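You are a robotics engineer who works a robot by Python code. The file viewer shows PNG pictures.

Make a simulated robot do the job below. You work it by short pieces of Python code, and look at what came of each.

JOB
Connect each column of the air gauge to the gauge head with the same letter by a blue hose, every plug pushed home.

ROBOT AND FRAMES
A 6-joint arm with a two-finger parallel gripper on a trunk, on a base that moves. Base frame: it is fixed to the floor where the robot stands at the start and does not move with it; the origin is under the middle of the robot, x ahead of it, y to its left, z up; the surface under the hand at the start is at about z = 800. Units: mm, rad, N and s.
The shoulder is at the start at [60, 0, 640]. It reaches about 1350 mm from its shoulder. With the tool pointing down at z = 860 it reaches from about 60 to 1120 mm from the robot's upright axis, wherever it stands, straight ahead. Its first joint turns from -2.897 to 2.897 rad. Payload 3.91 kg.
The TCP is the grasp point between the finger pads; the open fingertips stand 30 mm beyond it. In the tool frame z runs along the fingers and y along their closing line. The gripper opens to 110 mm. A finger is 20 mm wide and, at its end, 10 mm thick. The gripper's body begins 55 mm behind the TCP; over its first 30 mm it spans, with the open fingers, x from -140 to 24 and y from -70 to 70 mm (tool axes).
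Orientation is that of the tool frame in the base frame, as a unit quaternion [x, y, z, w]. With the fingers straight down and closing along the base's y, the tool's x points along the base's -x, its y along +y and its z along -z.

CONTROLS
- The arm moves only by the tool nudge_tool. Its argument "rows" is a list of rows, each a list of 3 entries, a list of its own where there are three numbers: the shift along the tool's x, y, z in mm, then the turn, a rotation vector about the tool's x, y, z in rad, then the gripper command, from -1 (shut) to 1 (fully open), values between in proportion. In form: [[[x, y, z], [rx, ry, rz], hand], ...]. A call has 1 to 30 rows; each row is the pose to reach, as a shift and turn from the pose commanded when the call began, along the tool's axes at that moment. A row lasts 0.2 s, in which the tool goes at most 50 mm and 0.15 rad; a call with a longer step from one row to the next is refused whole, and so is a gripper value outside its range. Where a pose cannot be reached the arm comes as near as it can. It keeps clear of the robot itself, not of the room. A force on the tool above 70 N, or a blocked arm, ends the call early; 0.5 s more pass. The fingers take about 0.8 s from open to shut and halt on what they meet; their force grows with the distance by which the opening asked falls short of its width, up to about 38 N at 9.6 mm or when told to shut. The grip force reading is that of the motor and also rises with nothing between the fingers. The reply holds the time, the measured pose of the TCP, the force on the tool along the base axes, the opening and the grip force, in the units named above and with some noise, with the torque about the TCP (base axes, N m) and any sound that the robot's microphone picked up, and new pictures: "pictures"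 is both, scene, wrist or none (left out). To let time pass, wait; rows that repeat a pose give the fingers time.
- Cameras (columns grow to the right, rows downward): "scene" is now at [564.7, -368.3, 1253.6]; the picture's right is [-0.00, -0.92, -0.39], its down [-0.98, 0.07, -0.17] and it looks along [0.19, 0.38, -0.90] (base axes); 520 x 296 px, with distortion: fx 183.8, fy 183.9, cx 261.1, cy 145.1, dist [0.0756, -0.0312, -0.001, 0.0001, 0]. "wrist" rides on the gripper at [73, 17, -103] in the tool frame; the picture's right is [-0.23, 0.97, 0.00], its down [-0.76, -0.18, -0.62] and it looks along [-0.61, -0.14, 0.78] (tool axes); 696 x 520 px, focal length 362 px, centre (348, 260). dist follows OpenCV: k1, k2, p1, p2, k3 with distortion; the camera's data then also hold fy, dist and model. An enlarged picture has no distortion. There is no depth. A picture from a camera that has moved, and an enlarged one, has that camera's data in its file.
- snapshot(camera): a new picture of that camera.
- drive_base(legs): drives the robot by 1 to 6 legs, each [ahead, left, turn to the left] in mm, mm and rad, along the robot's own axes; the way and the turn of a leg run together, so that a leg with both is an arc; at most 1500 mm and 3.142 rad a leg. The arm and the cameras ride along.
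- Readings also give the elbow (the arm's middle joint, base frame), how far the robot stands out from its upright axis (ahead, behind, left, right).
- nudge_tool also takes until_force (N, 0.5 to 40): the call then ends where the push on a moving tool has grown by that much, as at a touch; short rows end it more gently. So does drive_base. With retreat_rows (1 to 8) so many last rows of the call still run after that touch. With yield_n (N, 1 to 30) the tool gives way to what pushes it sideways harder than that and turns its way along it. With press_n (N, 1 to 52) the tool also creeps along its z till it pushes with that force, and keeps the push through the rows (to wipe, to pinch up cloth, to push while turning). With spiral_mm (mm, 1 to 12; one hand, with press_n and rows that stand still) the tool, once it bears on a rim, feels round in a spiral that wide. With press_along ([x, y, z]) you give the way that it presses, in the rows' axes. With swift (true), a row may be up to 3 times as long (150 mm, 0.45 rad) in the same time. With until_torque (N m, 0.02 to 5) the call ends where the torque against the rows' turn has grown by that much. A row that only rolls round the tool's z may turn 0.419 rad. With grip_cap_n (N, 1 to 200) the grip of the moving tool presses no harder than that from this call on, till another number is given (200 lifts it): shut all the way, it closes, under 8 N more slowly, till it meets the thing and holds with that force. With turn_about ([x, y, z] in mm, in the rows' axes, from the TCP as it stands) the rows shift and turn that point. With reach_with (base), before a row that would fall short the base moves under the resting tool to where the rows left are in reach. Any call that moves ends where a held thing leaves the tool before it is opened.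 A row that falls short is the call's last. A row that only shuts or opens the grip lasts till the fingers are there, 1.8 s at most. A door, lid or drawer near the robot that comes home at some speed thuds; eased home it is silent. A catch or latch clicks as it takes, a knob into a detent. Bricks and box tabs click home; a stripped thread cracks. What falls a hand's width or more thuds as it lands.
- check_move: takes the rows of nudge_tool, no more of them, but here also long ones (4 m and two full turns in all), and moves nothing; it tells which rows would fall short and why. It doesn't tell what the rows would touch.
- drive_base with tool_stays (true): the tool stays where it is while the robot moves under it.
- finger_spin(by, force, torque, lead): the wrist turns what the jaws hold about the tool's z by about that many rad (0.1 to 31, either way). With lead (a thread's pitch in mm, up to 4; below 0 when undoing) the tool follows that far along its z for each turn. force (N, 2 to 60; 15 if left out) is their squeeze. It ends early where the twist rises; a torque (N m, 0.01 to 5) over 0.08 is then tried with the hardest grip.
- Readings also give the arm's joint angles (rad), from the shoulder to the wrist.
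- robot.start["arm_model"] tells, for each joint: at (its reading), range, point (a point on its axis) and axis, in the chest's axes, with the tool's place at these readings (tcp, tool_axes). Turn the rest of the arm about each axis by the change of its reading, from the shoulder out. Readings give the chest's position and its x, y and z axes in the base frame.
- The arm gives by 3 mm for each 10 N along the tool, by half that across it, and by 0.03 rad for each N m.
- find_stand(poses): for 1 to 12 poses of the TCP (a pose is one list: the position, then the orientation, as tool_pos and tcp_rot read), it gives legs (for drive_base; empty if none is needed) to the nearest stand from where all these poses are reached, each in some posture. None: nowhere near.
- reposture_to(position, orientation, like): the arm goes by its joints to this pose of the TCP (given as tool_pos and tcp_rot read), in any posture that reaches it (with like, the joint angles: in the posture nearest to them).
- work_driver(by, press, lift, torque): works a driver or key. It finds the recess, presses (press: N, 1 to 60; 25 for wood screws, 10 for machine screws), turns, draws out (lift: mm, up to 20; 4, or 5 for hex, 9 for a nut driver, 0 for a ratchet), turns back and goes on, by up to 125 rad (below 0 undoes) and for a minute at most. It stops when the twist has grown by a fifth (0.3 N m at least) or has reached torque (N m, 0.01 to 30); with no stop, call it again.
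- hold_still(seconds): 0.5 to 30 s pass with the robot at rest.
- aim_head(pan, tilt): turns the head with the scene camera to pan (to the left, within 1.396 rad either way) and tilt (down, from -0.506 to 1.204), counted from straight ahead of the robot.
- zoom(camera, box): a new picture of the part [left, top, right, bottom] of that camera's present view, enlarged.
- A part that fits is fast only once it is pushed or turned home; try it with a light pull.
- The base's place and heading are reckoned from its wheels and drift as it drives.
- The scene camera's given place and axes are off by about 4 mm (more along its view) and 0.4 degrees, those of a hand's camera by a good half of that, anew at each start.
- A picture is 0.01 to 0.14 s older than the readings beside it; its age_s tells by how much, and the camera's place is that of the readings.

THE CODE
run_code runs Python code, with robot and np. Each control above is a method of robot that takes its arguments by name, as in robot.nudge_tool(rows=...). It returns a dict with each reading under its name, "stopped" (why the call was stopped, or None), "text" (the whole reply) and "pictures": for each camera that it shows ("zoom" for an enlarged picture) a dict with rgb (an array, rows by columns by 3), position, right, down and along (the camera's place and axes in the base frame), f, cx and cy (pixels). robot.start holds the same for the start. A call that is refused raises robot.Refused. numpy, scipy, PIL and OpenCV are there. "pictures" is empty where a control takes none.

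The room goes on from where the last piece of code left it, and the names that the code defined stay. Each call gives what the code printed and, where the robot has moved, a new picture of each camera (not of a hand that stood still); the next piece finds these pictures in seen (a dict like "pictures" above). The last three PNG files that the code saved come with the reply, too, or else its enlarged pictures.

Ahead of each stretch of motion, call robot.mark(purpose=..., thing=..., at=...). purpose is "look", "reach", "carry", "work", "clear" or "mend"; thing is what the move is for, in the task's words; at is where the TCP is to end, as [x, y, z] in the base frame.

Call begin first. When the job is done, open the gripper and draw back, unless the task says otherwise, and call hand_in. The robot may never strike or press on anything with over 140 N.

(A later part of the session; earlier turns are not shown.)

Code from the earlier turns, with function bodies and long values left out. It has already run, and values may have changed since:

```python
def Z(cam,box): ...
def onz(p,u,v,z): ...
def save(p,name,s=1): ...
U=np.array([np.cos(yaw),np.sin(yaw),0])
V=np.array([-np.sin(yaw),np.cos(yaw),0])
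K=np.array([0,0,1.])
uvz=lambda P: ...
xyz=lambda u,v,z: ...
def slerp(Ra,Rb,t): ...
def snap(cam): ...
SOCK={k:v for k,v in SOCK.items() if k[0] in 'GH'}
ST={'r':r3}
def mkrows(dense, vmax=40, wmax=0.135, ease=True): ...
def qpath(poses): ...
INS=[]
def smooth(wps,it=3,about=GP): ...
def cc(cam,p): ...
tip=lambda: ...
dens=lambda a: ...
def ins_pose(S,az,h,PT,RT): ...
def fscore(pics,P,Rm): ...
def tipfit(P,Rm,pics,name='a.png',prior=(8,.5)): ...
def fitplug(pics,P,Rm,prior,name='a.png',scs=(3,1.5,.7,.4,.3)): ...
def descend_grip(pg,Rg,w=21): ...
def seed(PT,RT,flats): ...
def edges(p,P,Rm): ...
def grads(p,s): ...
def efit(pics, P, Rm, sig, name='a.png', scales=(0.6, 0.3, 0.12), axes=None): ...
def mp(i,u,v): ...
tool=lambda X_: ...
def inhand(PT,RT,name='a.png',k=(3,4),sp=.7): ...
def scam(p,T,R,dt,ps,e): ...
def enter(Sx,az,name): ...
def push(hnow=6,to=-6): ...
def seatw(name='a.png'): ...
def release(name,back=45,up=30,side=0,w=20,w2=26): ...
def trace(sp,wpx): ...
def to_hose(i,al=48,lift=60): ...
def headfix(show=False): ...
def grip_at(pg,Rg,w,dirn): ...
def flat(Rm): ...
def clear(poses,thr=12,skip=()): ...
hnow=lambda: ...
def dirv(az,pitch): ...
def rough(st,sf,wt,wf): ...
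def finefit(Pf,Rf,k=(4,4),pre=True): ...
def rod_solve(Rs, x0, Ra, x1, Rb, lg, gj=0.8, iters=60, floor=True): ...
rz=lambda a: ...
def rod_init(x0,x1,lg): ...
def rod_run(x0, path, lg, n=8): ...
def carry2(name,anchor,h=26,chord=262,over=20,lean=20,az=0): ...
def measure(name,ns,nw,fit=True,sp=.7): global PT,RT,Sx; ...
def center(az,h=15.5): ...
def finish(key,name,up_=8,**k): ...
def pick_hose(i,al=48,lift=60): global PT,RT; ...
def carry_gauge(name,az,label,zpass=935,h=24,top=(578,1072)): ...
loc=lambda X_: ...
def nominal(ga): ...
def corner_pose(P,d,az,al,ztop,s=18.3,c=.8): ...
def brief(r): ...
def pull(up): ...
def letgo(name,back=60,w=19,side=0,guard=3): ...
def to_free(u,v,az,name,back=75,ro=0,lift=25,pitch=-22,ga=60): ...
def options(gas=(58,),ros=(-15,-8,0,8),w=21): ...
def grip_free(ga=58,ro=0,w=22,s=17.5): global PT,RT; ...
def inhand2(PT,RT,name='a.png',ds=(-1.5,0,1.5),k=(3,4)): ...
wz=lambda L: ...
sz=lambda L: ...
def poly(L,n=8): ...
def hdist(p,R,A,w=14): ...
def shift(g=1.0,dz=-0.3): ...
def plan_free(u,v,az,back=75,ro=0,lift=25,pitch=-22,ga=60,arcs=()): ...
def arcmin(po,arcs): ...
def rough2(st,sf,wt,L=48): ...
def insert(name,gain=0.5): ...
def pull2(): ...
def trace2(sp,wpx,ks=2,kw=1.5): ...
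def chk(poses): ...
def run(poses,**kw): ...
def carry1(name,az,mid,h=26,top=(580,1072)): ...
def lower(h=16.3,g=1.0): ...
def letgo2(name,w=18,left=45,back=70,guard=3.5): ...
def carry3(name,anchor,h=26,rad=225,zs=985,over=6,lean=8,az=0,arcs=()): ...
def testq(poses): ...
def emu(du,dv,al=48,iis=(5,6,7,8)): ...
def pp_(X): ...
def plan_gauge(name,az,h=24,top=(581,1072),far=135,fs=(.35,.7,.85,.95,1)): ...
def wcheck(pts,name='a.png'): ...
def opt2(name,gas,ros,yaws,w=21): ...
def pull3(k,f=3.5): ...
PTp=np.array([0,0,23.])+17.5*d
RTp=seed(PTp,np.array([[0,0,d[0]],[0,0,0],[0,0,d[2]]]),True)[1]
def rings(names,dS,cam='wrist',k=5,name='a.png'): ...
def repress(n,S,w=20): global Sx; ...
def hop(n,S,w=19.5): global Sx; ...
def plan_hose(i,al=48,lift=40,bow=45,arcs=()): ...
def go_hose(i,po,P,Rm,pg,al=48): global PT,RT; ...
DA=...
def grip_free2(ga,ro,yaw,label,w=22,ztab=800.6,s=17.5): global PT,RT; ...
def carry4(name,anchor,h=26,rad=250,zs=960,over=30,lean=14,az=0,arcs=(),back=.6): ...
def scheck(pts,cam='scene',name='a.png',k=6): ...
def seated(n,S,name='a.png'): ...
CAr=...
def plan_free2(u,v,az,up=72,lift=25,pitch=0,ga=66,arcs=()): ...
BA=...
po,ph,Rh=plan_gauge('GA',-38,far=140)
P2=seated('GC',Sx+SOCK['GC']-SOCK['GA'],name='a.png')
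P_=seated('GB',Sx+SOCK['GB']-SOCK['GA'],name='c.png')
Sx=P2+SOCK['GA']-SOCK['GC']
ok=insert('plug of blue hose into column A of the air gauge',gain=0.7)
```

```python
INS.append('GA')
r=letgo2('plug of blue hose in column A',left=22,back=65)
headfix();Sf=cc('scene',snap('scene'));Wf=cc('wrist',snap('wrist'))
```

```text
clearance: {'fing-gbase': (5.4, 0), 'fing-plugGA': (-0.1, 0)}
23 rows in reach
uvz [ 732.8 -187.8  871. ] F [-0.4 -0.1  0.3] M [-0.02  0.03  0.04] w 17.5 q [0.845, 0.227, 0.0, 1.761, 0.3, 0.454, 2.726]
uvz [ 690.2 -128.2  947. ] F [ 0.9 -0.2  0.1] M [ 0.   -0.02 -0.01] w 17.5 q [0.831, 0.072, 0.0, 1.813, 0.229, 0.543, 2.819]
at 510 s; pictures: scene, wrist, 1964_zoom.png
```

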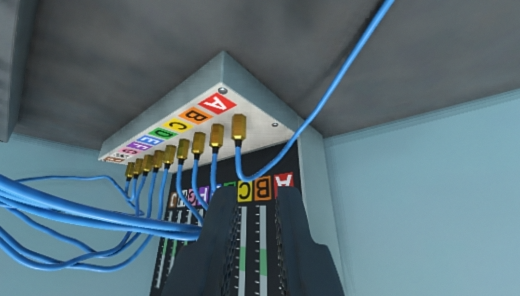

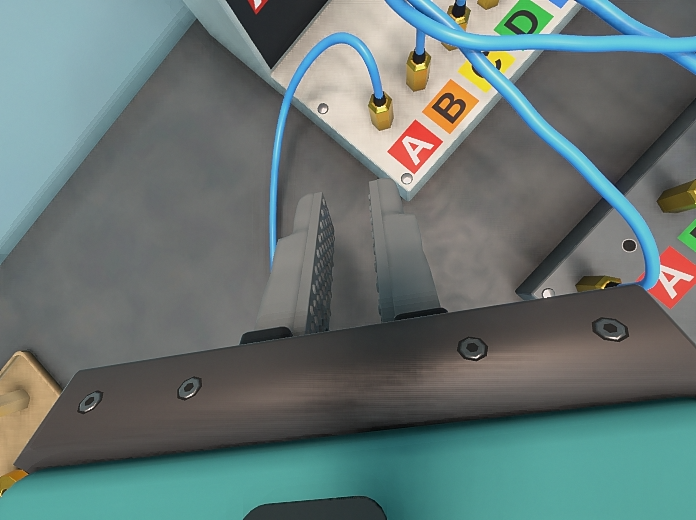

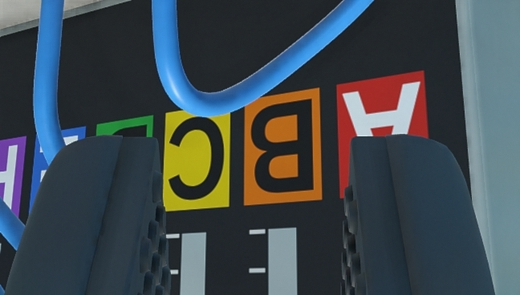

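```python
tr=trace([(238,145),(239,168),(246,178),(270,165),(295,137),(322,103),(350,58)],[(380,95),(370,57),(345,38),(315,52),(290,90),(278,150),(273,220),(273,265)])
print(tr);P_=np.array(tr)[:,:3];print(np.linalg.norm(np.diff(P_,axis=0),axis=1).sum())
print([uvz(onz(Sf,*p,803)).round() for p in ((350,58),(370,30),(389,2))])
```

```text
[[754.0, -205.0, 866.0, 0.0], [757.0, -205.0, 889.0, 0.0], [765.0, -203.0, 898.0, 0.1], [789.0, -191.0, 882.0, 0.1], [796.0, -163.0, 855.0, 0.0], [780.0, -125.0, 838.0, 0.0], [766.0, -96.0, 817.0, 0.1]]
189.20749883502344
[array([782., -97., 803.]), array([764., -79., 803.]), array([750., -66., 803.])]
at 510 s; pictures: none, as the robot has not moved
```

```python
po,Pf,Rf,pg=plan_free2(668,15,136,ga=68,arcs=(CAr,BA))
robot.mark(purpose='reach',thing='free plug of blue hose A',at=pg.round().tolist())
r=run(po);headfix(True)
```

```text
clearance: {}
26 rows in reach
{}
{}
uvz [686.6  -3.9 902.9] F [-0.1 -0.1  0.2] M [0.01 0.02 0.01] w 20.7 q [0.684, 0.281, 0.0, 1.559, 0.028, 1.684, 0.072]
dt [-0.0048, -0.0042] 5.1 0.8 0.77
at 516 s; pictures: scene, wrist, 1973_zoom.png
```

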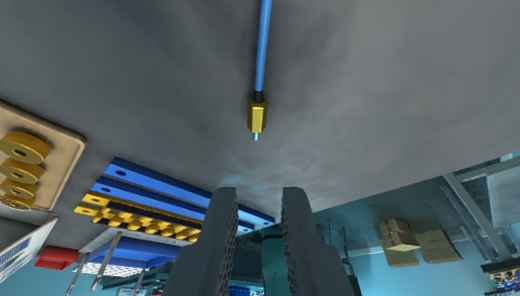

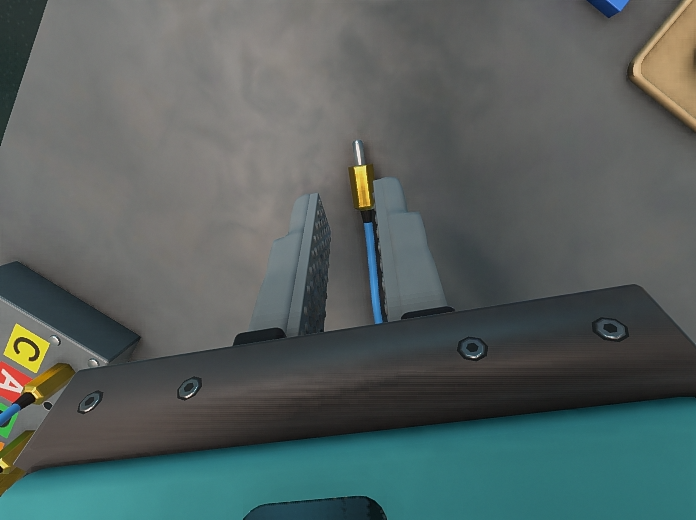

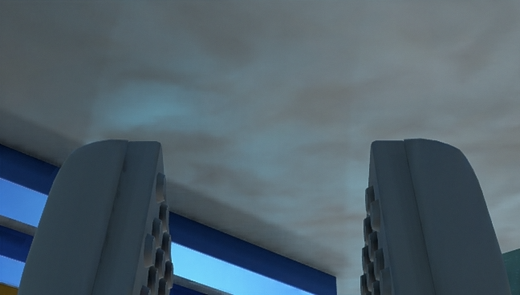

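```python
Pf,Rf=finefit(*rough((256,141),(258.5,91),(357.5,140),(368,222)))
Pf0,Rf0=Pf.copy(),Rf.copy()
opt2('HA',(68,70),(0,),(0,))
```

```text
rough [662.  26. 809.] [694.  -9. 809.] [0.2 0.1] 47.6
plug front [671.03  15.76 806.58] az 132.8 pitch -2.5 roll 1.5
[3.02 3.26] tip [661.5  26.  806. ]
yaw 0 ga 68 ro 0 zc 26.8 clearance: {'fing-table': (1.0, 0)}
    at the head: clearance: {'body-pins': (14.2, 0), 'fing-hblock': (7.0, 0), 'fing-pins': (9.4, 0), 'fing-plugHD': (7.5, 1), 'fing-plugHC': (7.5, 1)}
yaw 0 ga 70 ro 0 zc 26.4 clearance: {'fing-table': (0.9, 0)}
    at the head: clearance: {'body-pins': (12.6, 0), 'wcam-table': (21.8, 0), 'fing-hblock': (6.9, 1), 'fing-pins': (7.8, 0), 'fing-plugHD': (7.5, 1), 'fing-plugHC': (7.5, 1)}
at 516 s; pictures: a.png
```

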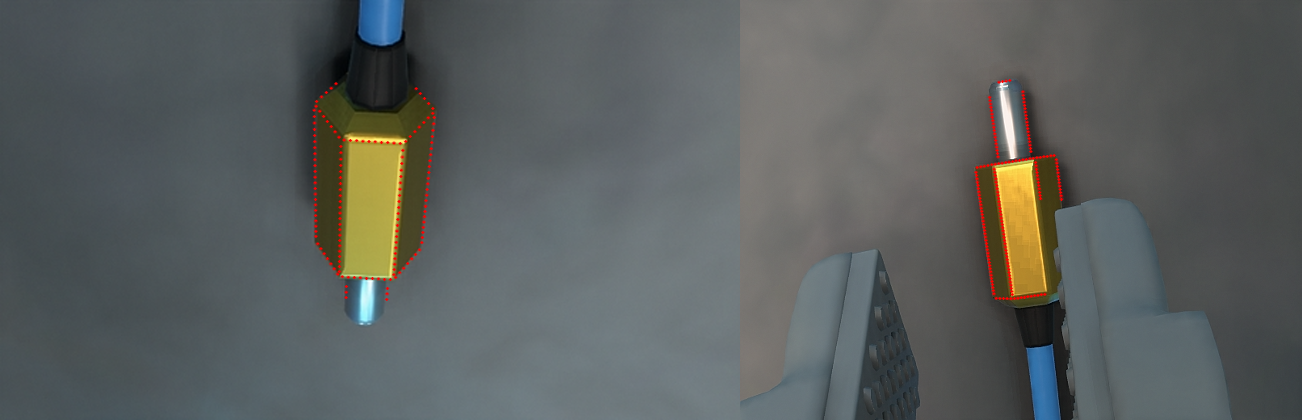

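```python
grip_free2(68,0,0,'free plug of blue hose A',ztab=799.8,s=16.8)
po,ph,Rh=carry4('HA','GA',rad=222,zs=982,over=4,lean=6,arcs=(CAr,DA,BA),back=.75)
Q=qpath(po);print(Q.min(0).round(2),Q.max(0).round(2))
```

```text
clearance: {'fing-table': (0.8, 9)}
11 rows in reach
uvz [688.3  -2.1 833.4] F [ 0.5  0.7 -0.7] M [-0.01  0.01  0.  ] w 13.6 q [0.688, 0.291, 0.0, 1.667, 0.045, 1.513, 0.127]
   >> mean force: [0.17, -0.16, 0.03]
in hand [14.72  0.12 34.25] gamma -69.8 side 0.1 roll 1.8 [3.11 2.96]
clearance: {'fing-plugHD': (7.4, 27), 'fing-plugHC': (7.6, 27), 'body-pins': (14.5, 26), 'fing-hblock': (5.9, 27), 'fing-pins': (6.1, 27)}
27 rows in reach
{'fing': (17, 26, [589.0, -202.0, 888.0])}
{'fing': (16, 25, [586.0, -268.0, 873.0])}
{'fing': (44, 24, [603.0, -295.0, 906.0])}
chords [207, 204, 203, 202, 203, 204, 206, 209, 213, 217, 222, 228, 233, 239, 245, 249, 251, 251, 251, 250, 248, 243, 224, 203, 184, 174, 170]
[[669, 17, 818], [664, 17, 843], [659, 15, 867], [653, 9, 887], [648, 2, 901], [643, -5, 914], [638, -12, 924], [633, -20, 934], [627, -27, 942], [621, -35, 949], [614, -42, 955], [606, -50, 959], [597, -57, 962], [587, -66, 965], [576, -79, 967], [563, -98, 970], [553, -122, 971], [544, -147, 971], [539, -172, 969], [536, -198, 967], [537, -223, 963], [542, -246, 953], [553, -250, 931], [564, -242, 908], [576, -239, 885], [583, -237, 869], [585, -235, 862]]
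[ 0.69 -0.08  0.    1.66  0.05  0.94 -2.03] [1.33 0.28 0.   1.99 1.4  1.51 0.12]
at 519 s; pictures: scene, wrist, a.png
```

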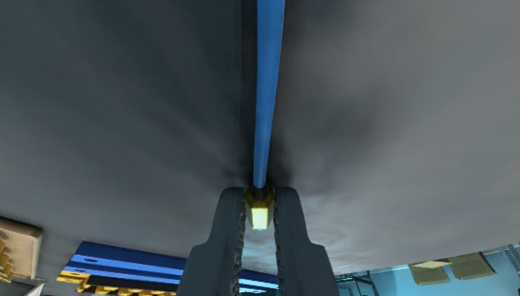

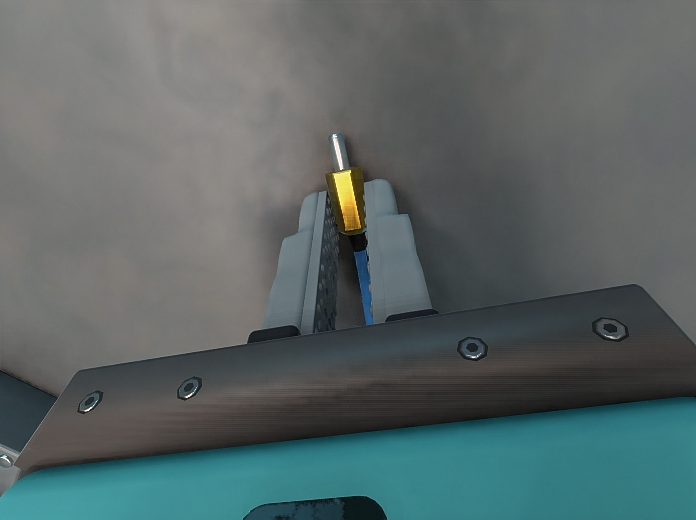

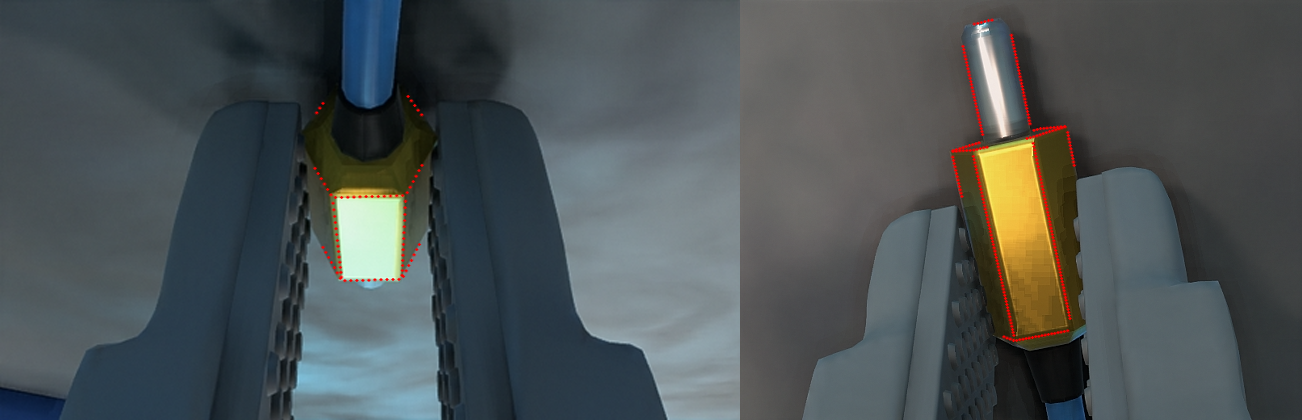

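```python
robot.mark(purpose='carry',thing='plug of blue hose A to gauge head A',at=(ph-K*26).round().tolist())
r=run(po)
e=measure('HA',['HA'],['HA'],sp=1.2)
P1=seated('HD',SOCK['HD']+(Sx-SOCK['HA'])*.5,name='c.png');print(uvz(tip()-(P1+SOCK['HA']-SOCK['HD'])))
P2=seated('HC',SOCK['HC']+P1-SOCK['HD'],name='d.png');print(uvz(tip()-(P2+SOCK['HA']-SOCK['HC'])))
```

```text
uvz [ 558.9 -235.   887.6] F [ 0.5  0.5 -0.1] M [0.01 0.03 0.03] w 13.6 q [1.264, 0.251, 0.0, 1.855, 1.4, 1.145, -2.023]
socket offset [-0.79  1.1  -0.2 ] [0. 0. 0.] res mm [ 0. -0.]
in hand [14.79  0.13 34.29] gamma -70.4 side 0.3 roll -0.5 [3.01 4.04]
tip-socket [ 1.66 -1.09 12.24] axis [-0.011, 0.002, -1.0]
HD offset from map [-0.27  0.8  -0.92] [2.14 2.55]
[ 1.13 -0.78 12.96]
HC offset from map [-0.27  1.06 -1.9 ] [2.72 2.68]
[ 1.14 -1.04 13.93]
at 524 s; pictures: scene, wrist, a.png, c.png, d.png
```

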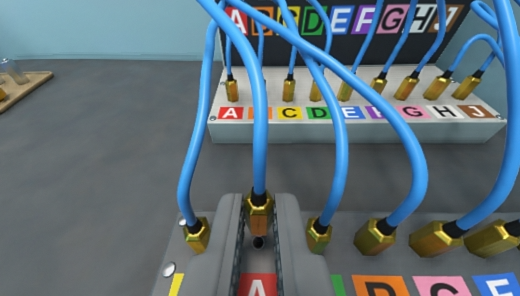

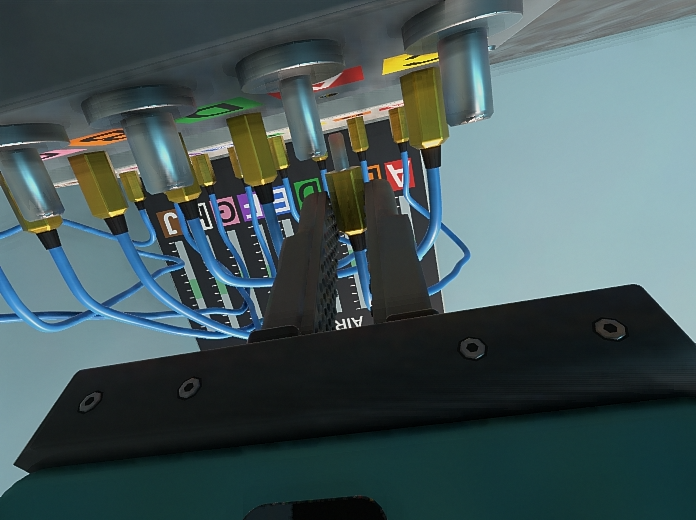

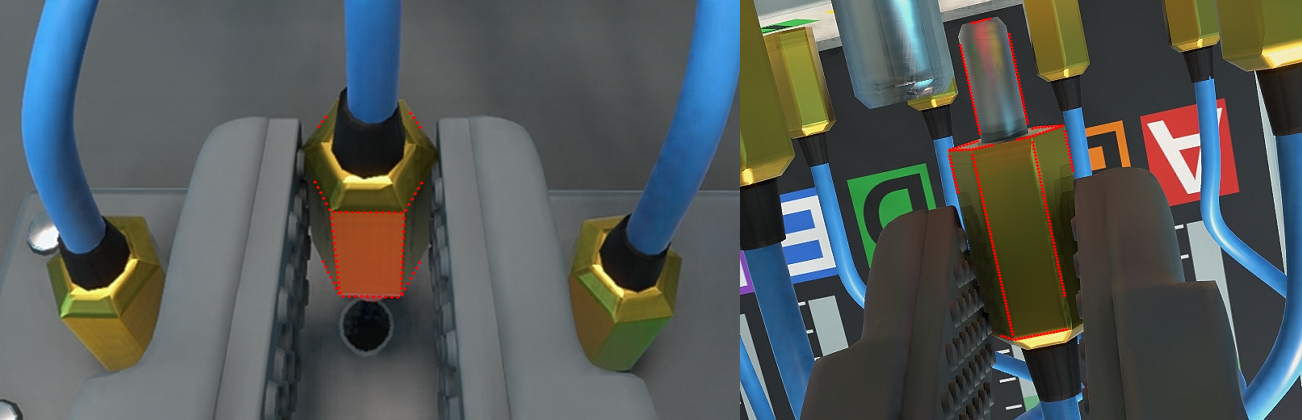

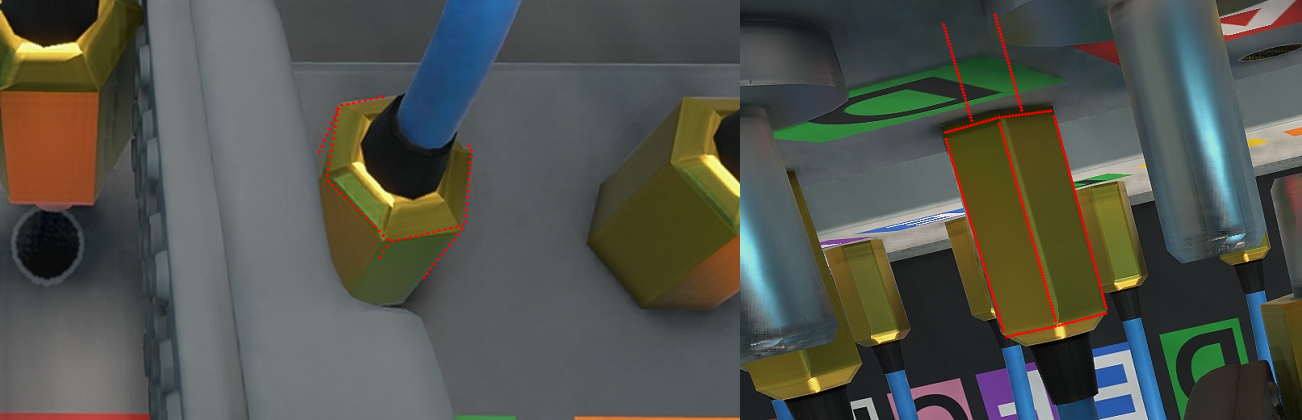

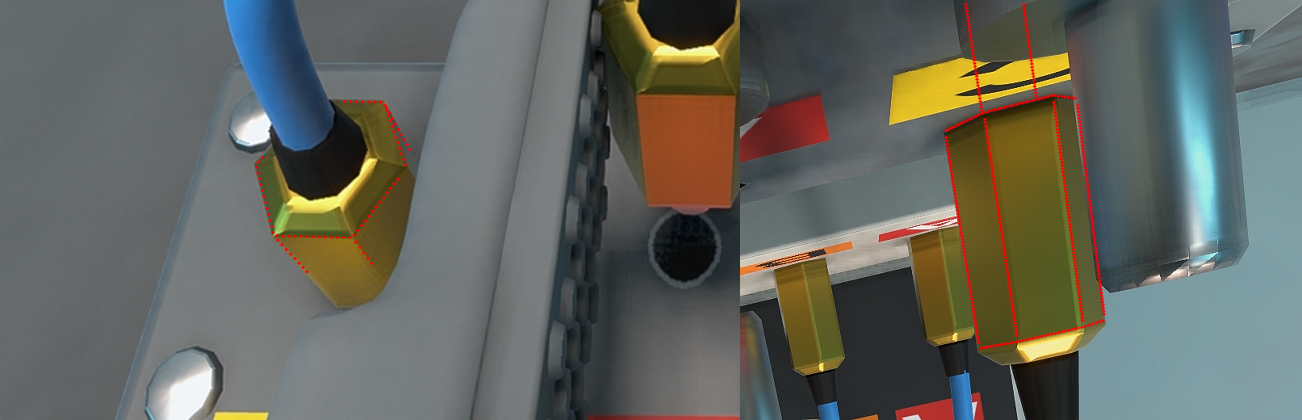

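```python
Sx=SOCK['HA']+xyz(-.35,1.0,-1.6)
r=lower(17,.7);headfix()
P1=seated('HD',SOCK['HD']+(Sx-SOCK['HA']),name='a.png');print(uvz(tip()-(P1+SOCK['HA']-SOCK['HD'])))
P2=seated('HC',SOCK['HC']+P1-SOCK['HD'],name='b.png');print(uvz(tip()-(P2+SOCK['HA']-SOCK['HC'])))
Sx=(P1+P2)/2;scheck([Sx],name='c.png')
```

```text
uvz [ 559.3 -233.9  876.8] F [-0.1  0.4 -0.6] M [ 0.02  0.   -0.02] w 13.6 q [1.264, 0.258, 0.0, 1.871, 1.408, 1.141, -2.046]
HD offset from map [ 0.12  0.06 -0.32] [2.31 2.57]
[0.98 1.18 1.48]
HC offset from map [-0.08  0.16  0.16] [2.61 2.01]
[1.17 1.08 1.  ]
at 525 s; pictures: scene, wrist, a.png, b.png, c.png
```

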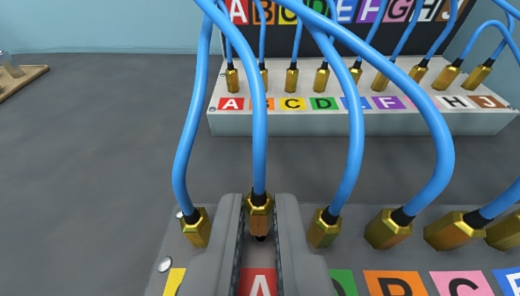

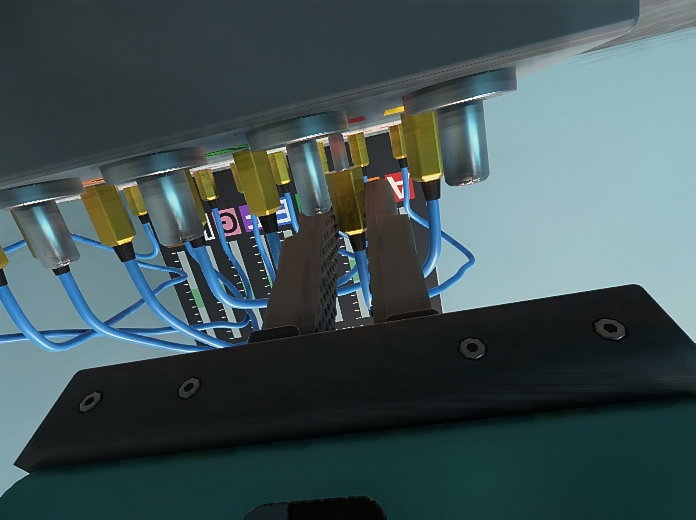

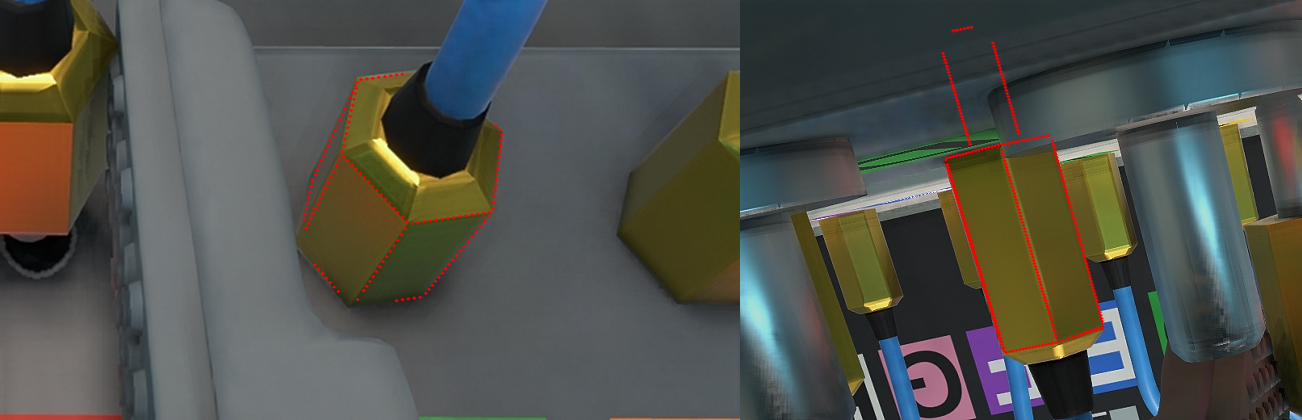

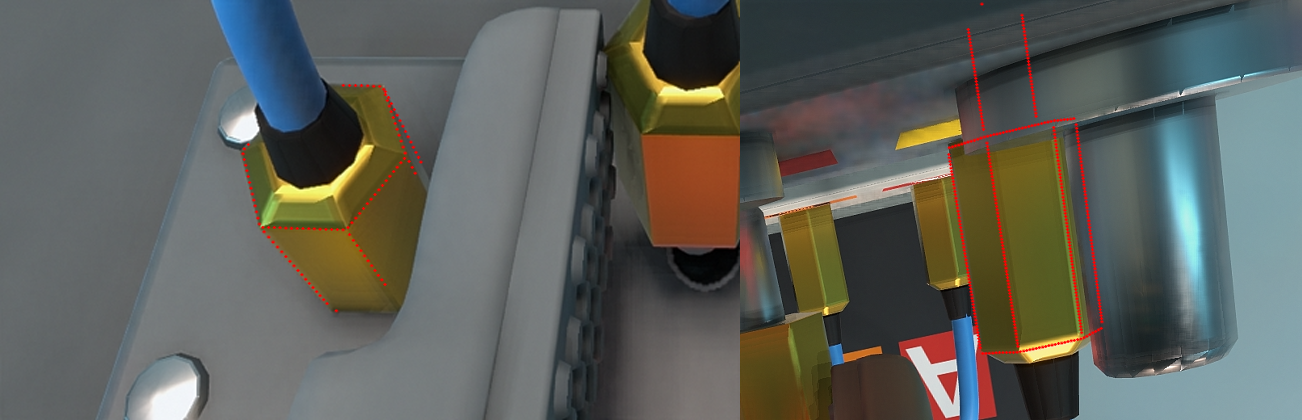

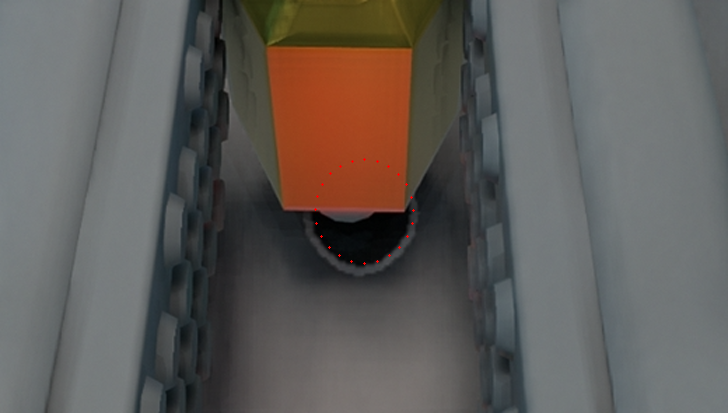

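```python
Sx=Sx+0.25*V-0.1*U;print(uvz(tip()-Sx))
ok=insert('plug of blue hose A into gauge head A',gain=0.85);print(ok)
if ok: r,m=pull3(2.55,3.5)
```

```text
[1.17 0.88 1.24]
uvz [ 558.1 -235.7  871.6] F [2.  0.5 4.4] M [ 0.   -0.14  0.01] w 13.6 q [1.267, 0.265, 0.0, 1.878, 1.419, 1.145, -2.061]
h 10.3
uvz [ 557.1 -235.4  861. ] F [-1.   0.9 11.9] M [ 0.   -0.3   0.03] w 13.6 q [1.267, 0.274, 0.0, 1.887, 1.431, 1.143, -2.084]
   >> heard: snap
moved [ -1.05   0.25 -10.6 ]
h -0.2
True
uvz [ 557.3 -235.7  861.2] F [ 1.1  3.6 -0.7] M [ 0.09 -0.06  0.12] w 13.6 q [1.267, 0.274, 0.0, 1.883, 1.421, 1.145, -2.073]
rose 0.2
at 529 s; pictures: scene, wrist, a.png
```

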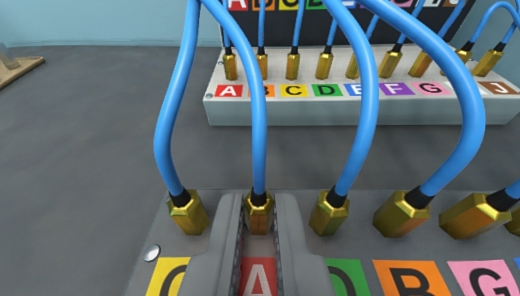

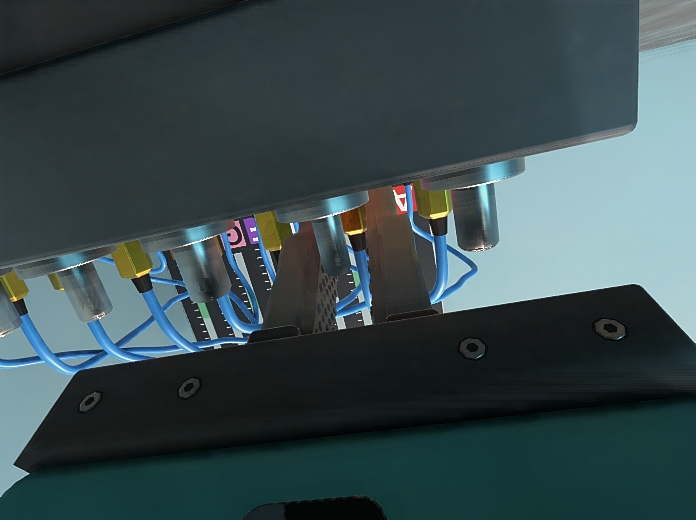

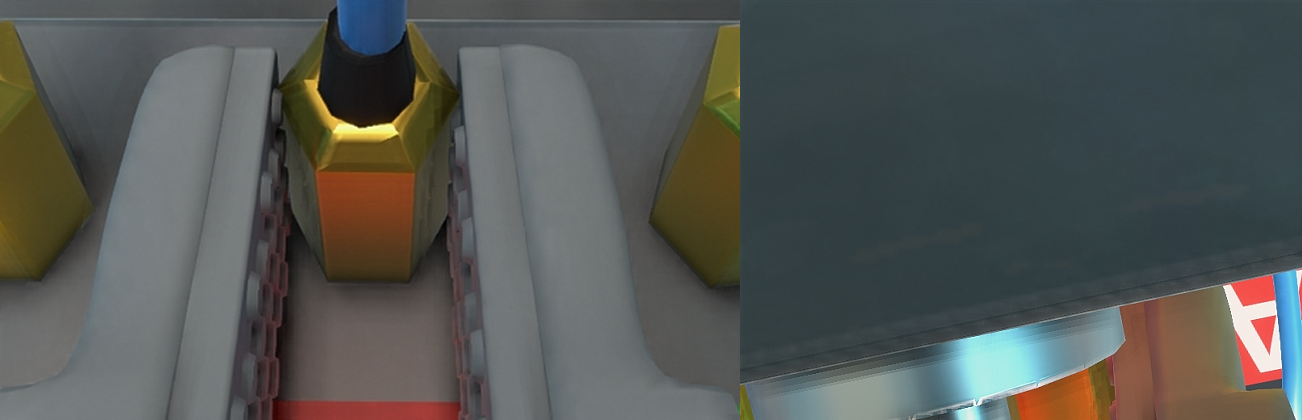

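```python
r,m=pull(0.9);INS.append('HA')
F=np.array(ST['r']['wrist_force']);T_=ST['T']+np.clip(F*.25,-1.5,1.5);R_=ST['R'].copy();z=R_[:,2];w=19
pG,RG=ins_pose(SOCK['HD'],0,1,PTp,RTp);pe=pG-40*RG[:,2]+2*K
robot.mark(purpose='clear',thing='plug of blue hose A in gauge head A',at=pe.round().tolist())
po=[(T_,R_,w),(T_,R_,w)]+mkrows(smooth([(T_,R_,w),(T_-18*z+2*K,R_,w),(T_-33*z+8*K-7*V,slerp(R_,RG,.4),w),(pe,RG,20.5)]),vmax=16);clear(po[3:],8)
r=run(po);headfix(True)
rings(['HG','HB','HA','HC'],xyz(0,0,0),k=5,name='a.png');rings(['HF','HJ','HE','HD'],xyz(0,0,0),k=5,name='b.png')
```

```text
uvz [ 557.3 -235.5  861.3] F [ 2.3  0.4 -3.7] M [ 0.04 -0.01 -0.02] w 13.6 q [1.267, 0.271, 0.0, 1.885, 1.421, 1.141, -2.073]
rose 0.1
clearance: {'fing-pins': (8.0, 0)}
uvz [ 530.3 -269.1  890.4] F [-0.1  0.1 -0.2] M [ 0.06 -0.   -0.02] w 20.5 q [1.295, 0.269, 0.0, 1.765, 1.178, 1.124, -1.873]
dt [0.0118, -0.0016] 2.4 0.7 0.89
at 532 s; pictures: scene, wrist, a.png, b.png
```

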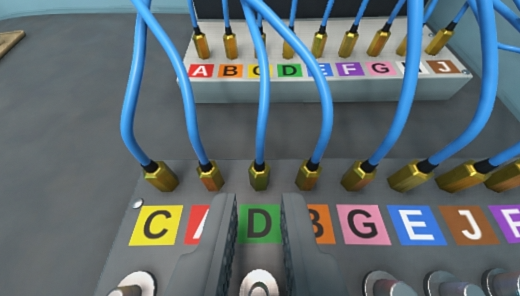

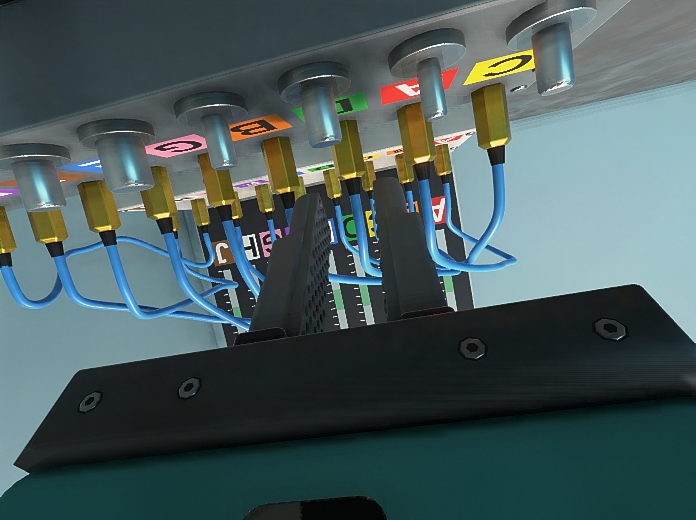

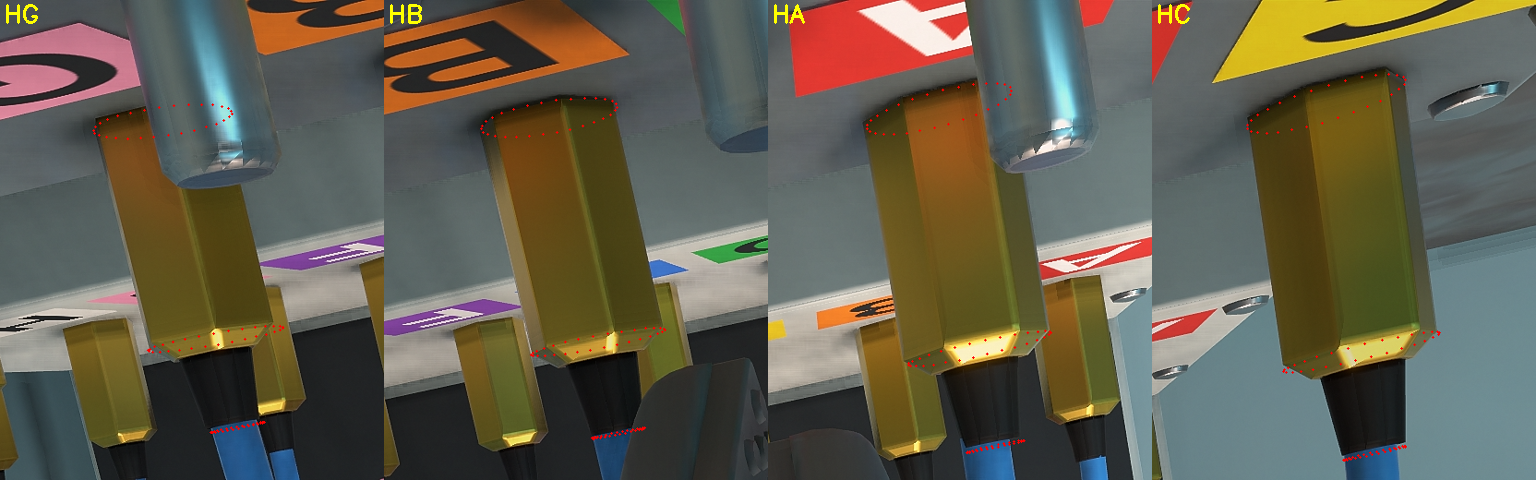

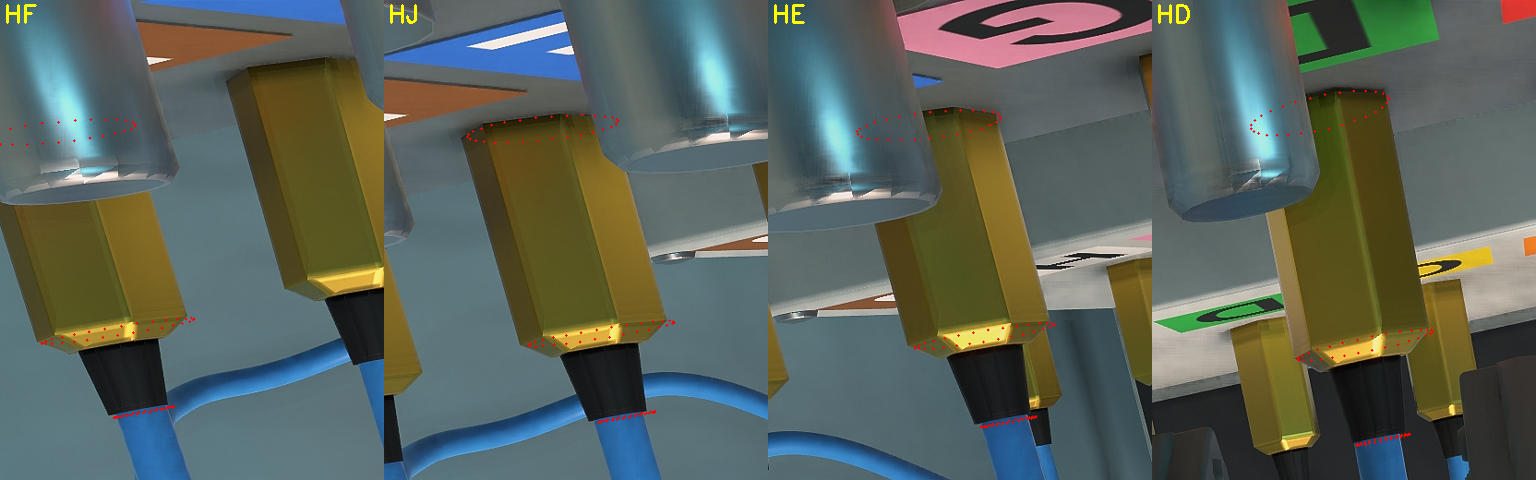

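```python
z1=Z('wrist',[180,165,296,252]);z2=Z('wrist',[310,140,426,227]);save(np.hstack([z1['rgb'],z2['rgb']]),'a.png')
rings(['GA','GB','GC','GD'],xyz(0,0,0),cam='scene',k=6,name='b.png');rings(['GE','GF','GG','GJ'],xyz(0,0,0),cam='scene',k=6,name='c.png')
```

```text
at 532 s; pictures: a.png, b.png, c.png
```

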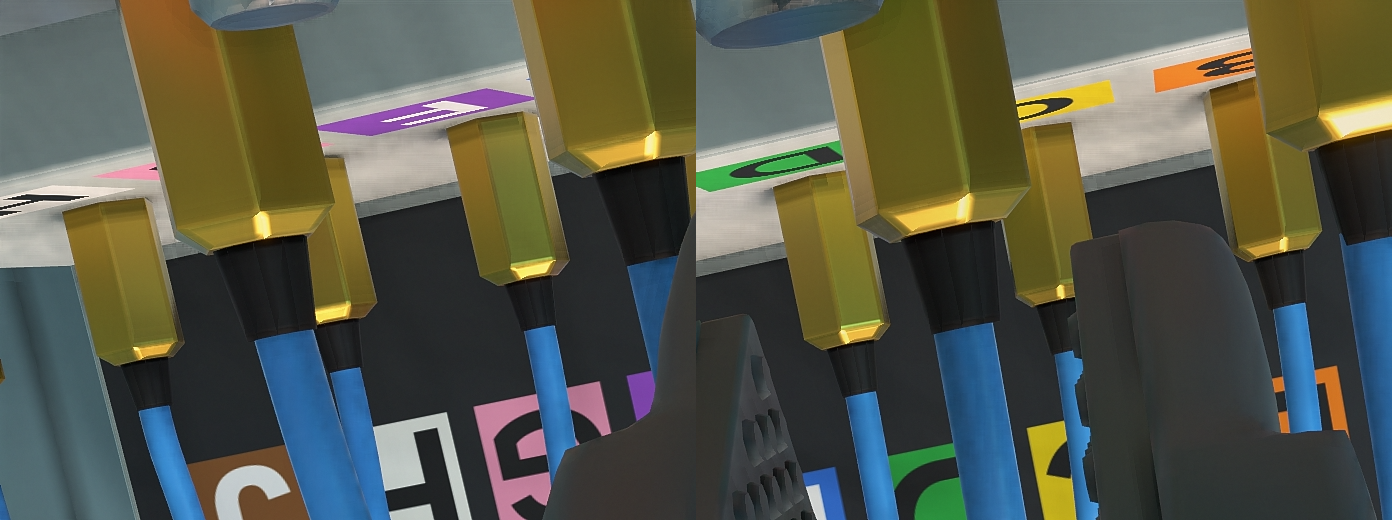

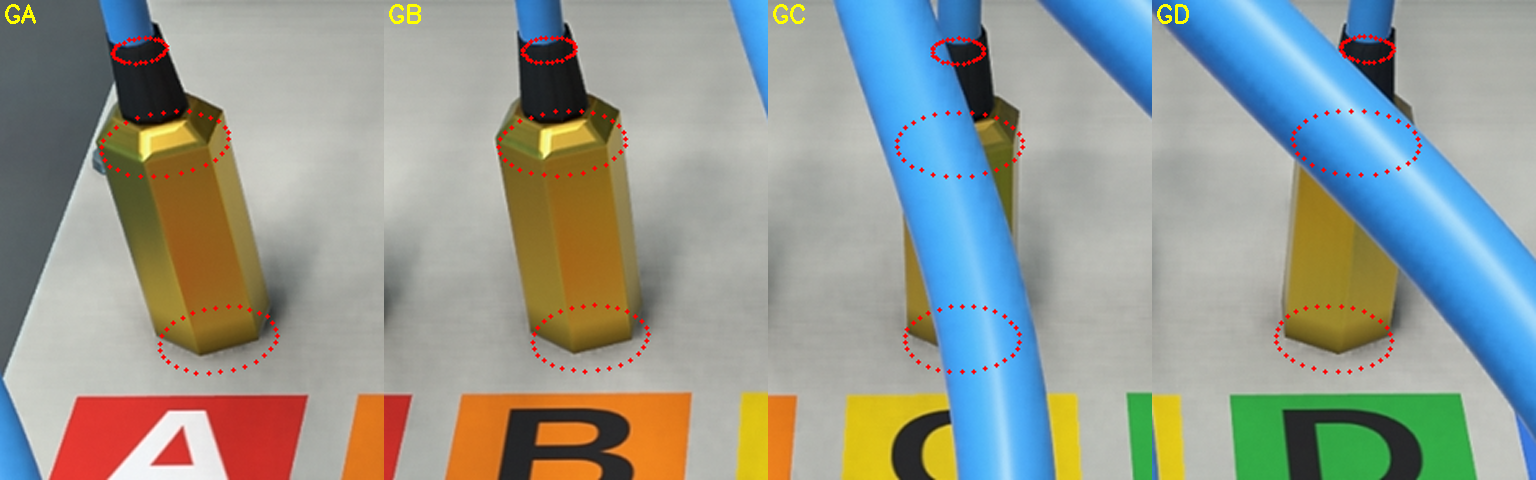

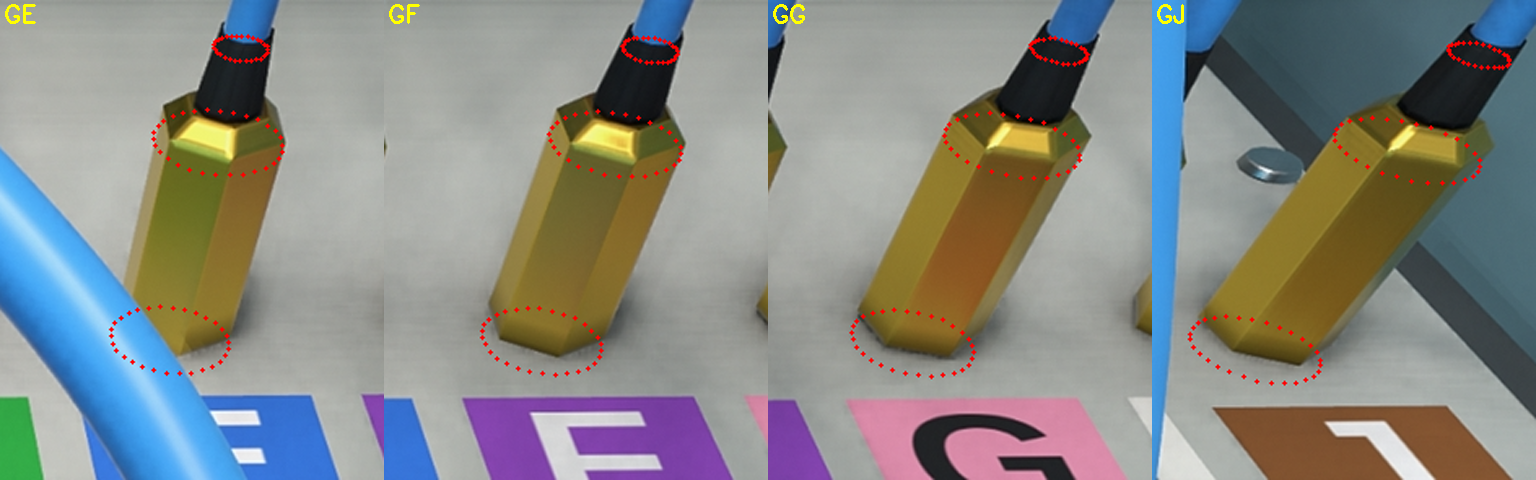

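```python
T_=ST['T'].copy();R_=ST['R'].copy();pe=T_-60*U+150*K-30*V
po=mkrows(smooth([(T_,R_,20.5),(T_-32*U+45*K-6*V,R_,45),(pe,R_,110)]),vmax=28);clear(po,15);chk(po)
robot.mark(purpose='clear',thing='air gauge, gauge heads and hoses',at=pe.round().tolist())
r=run(po+[po[-1]])
save(Z('scene',[120,0,480,205]),'a.png',2.4);save(snap('scene'),'b.png',2)
```

```text
clearance: {}
8 rows in reach
uvz [ 470.1 -298.7 1038.8] F [-0.   0.1  0.5] M [-0.    0.01 -0.01] w 109.6 q [1.388, 0.232, 0.0, 1.534, 1.079, 1.318, -1.656]
at 534 s; pictures: scene, wrist, a.png, b.png
```

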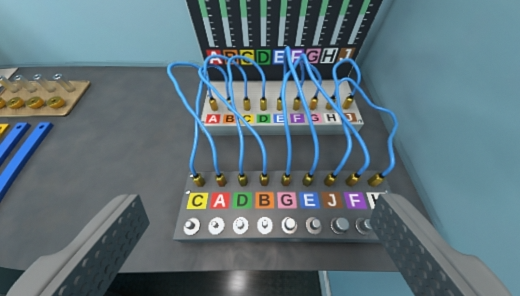

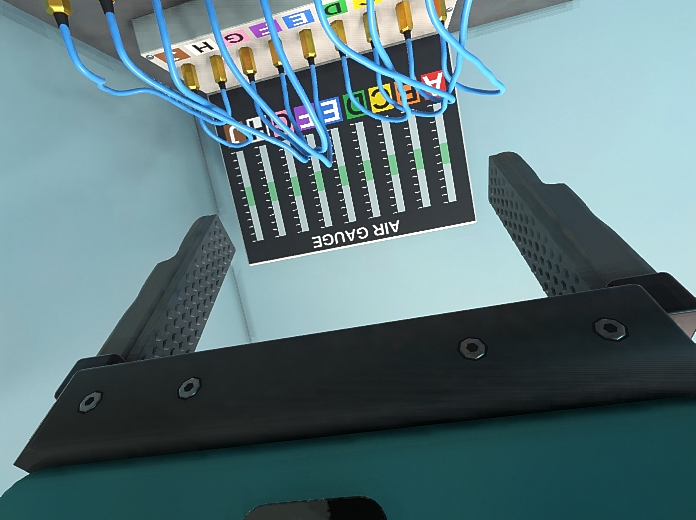

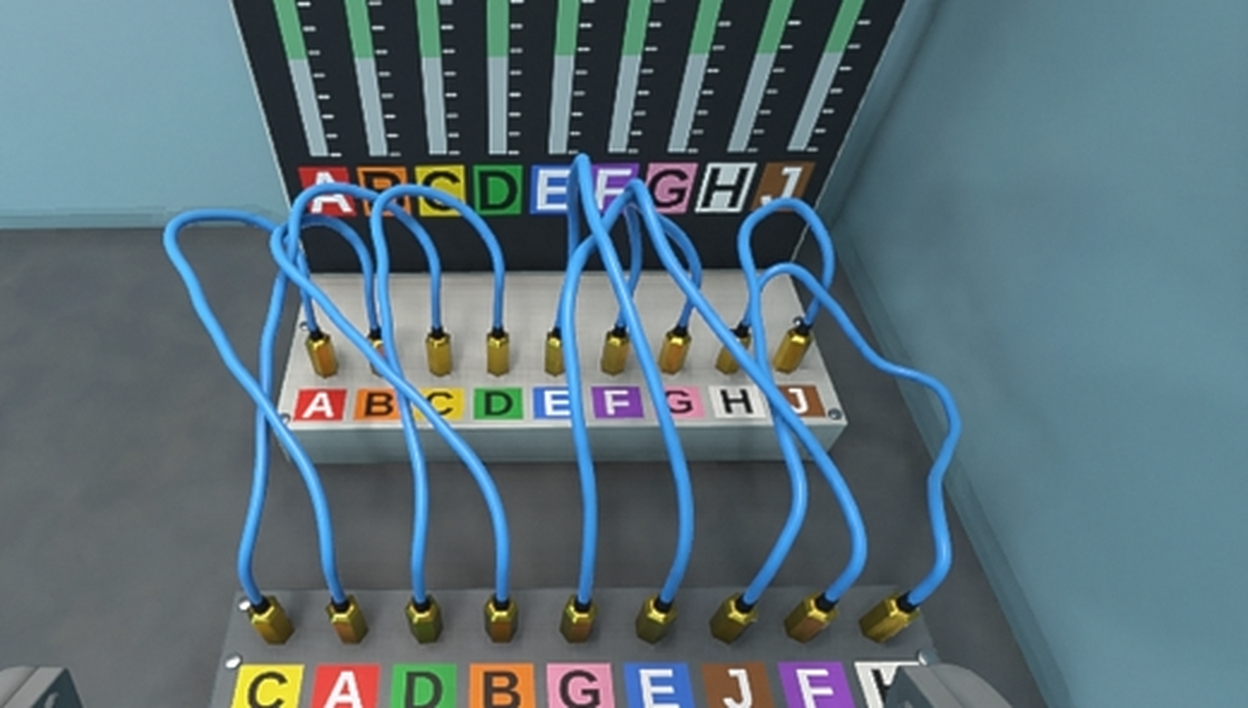

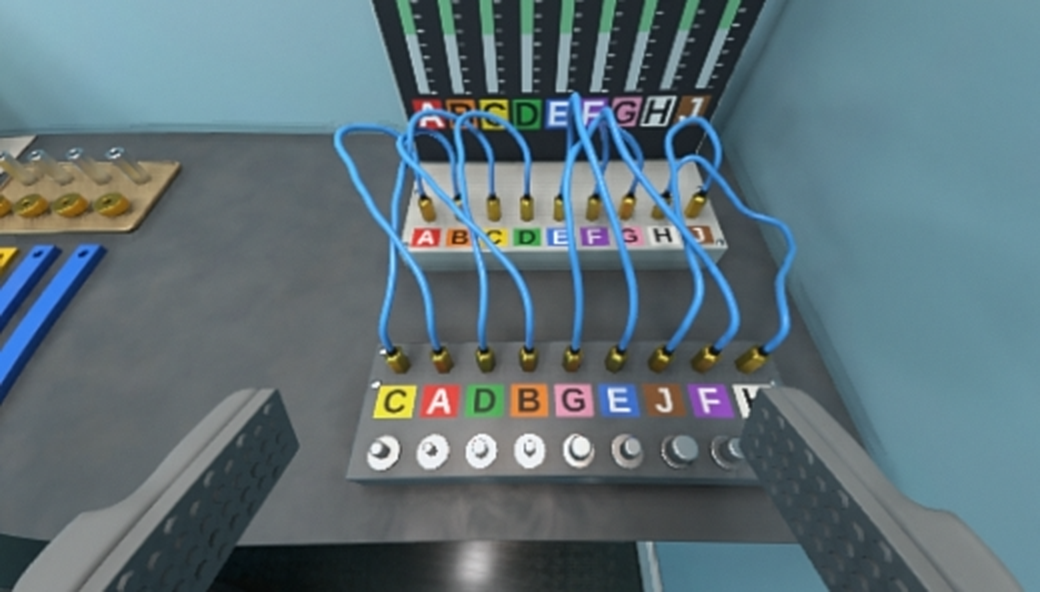

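Request:
hand_in()

```text
Handed in.
```

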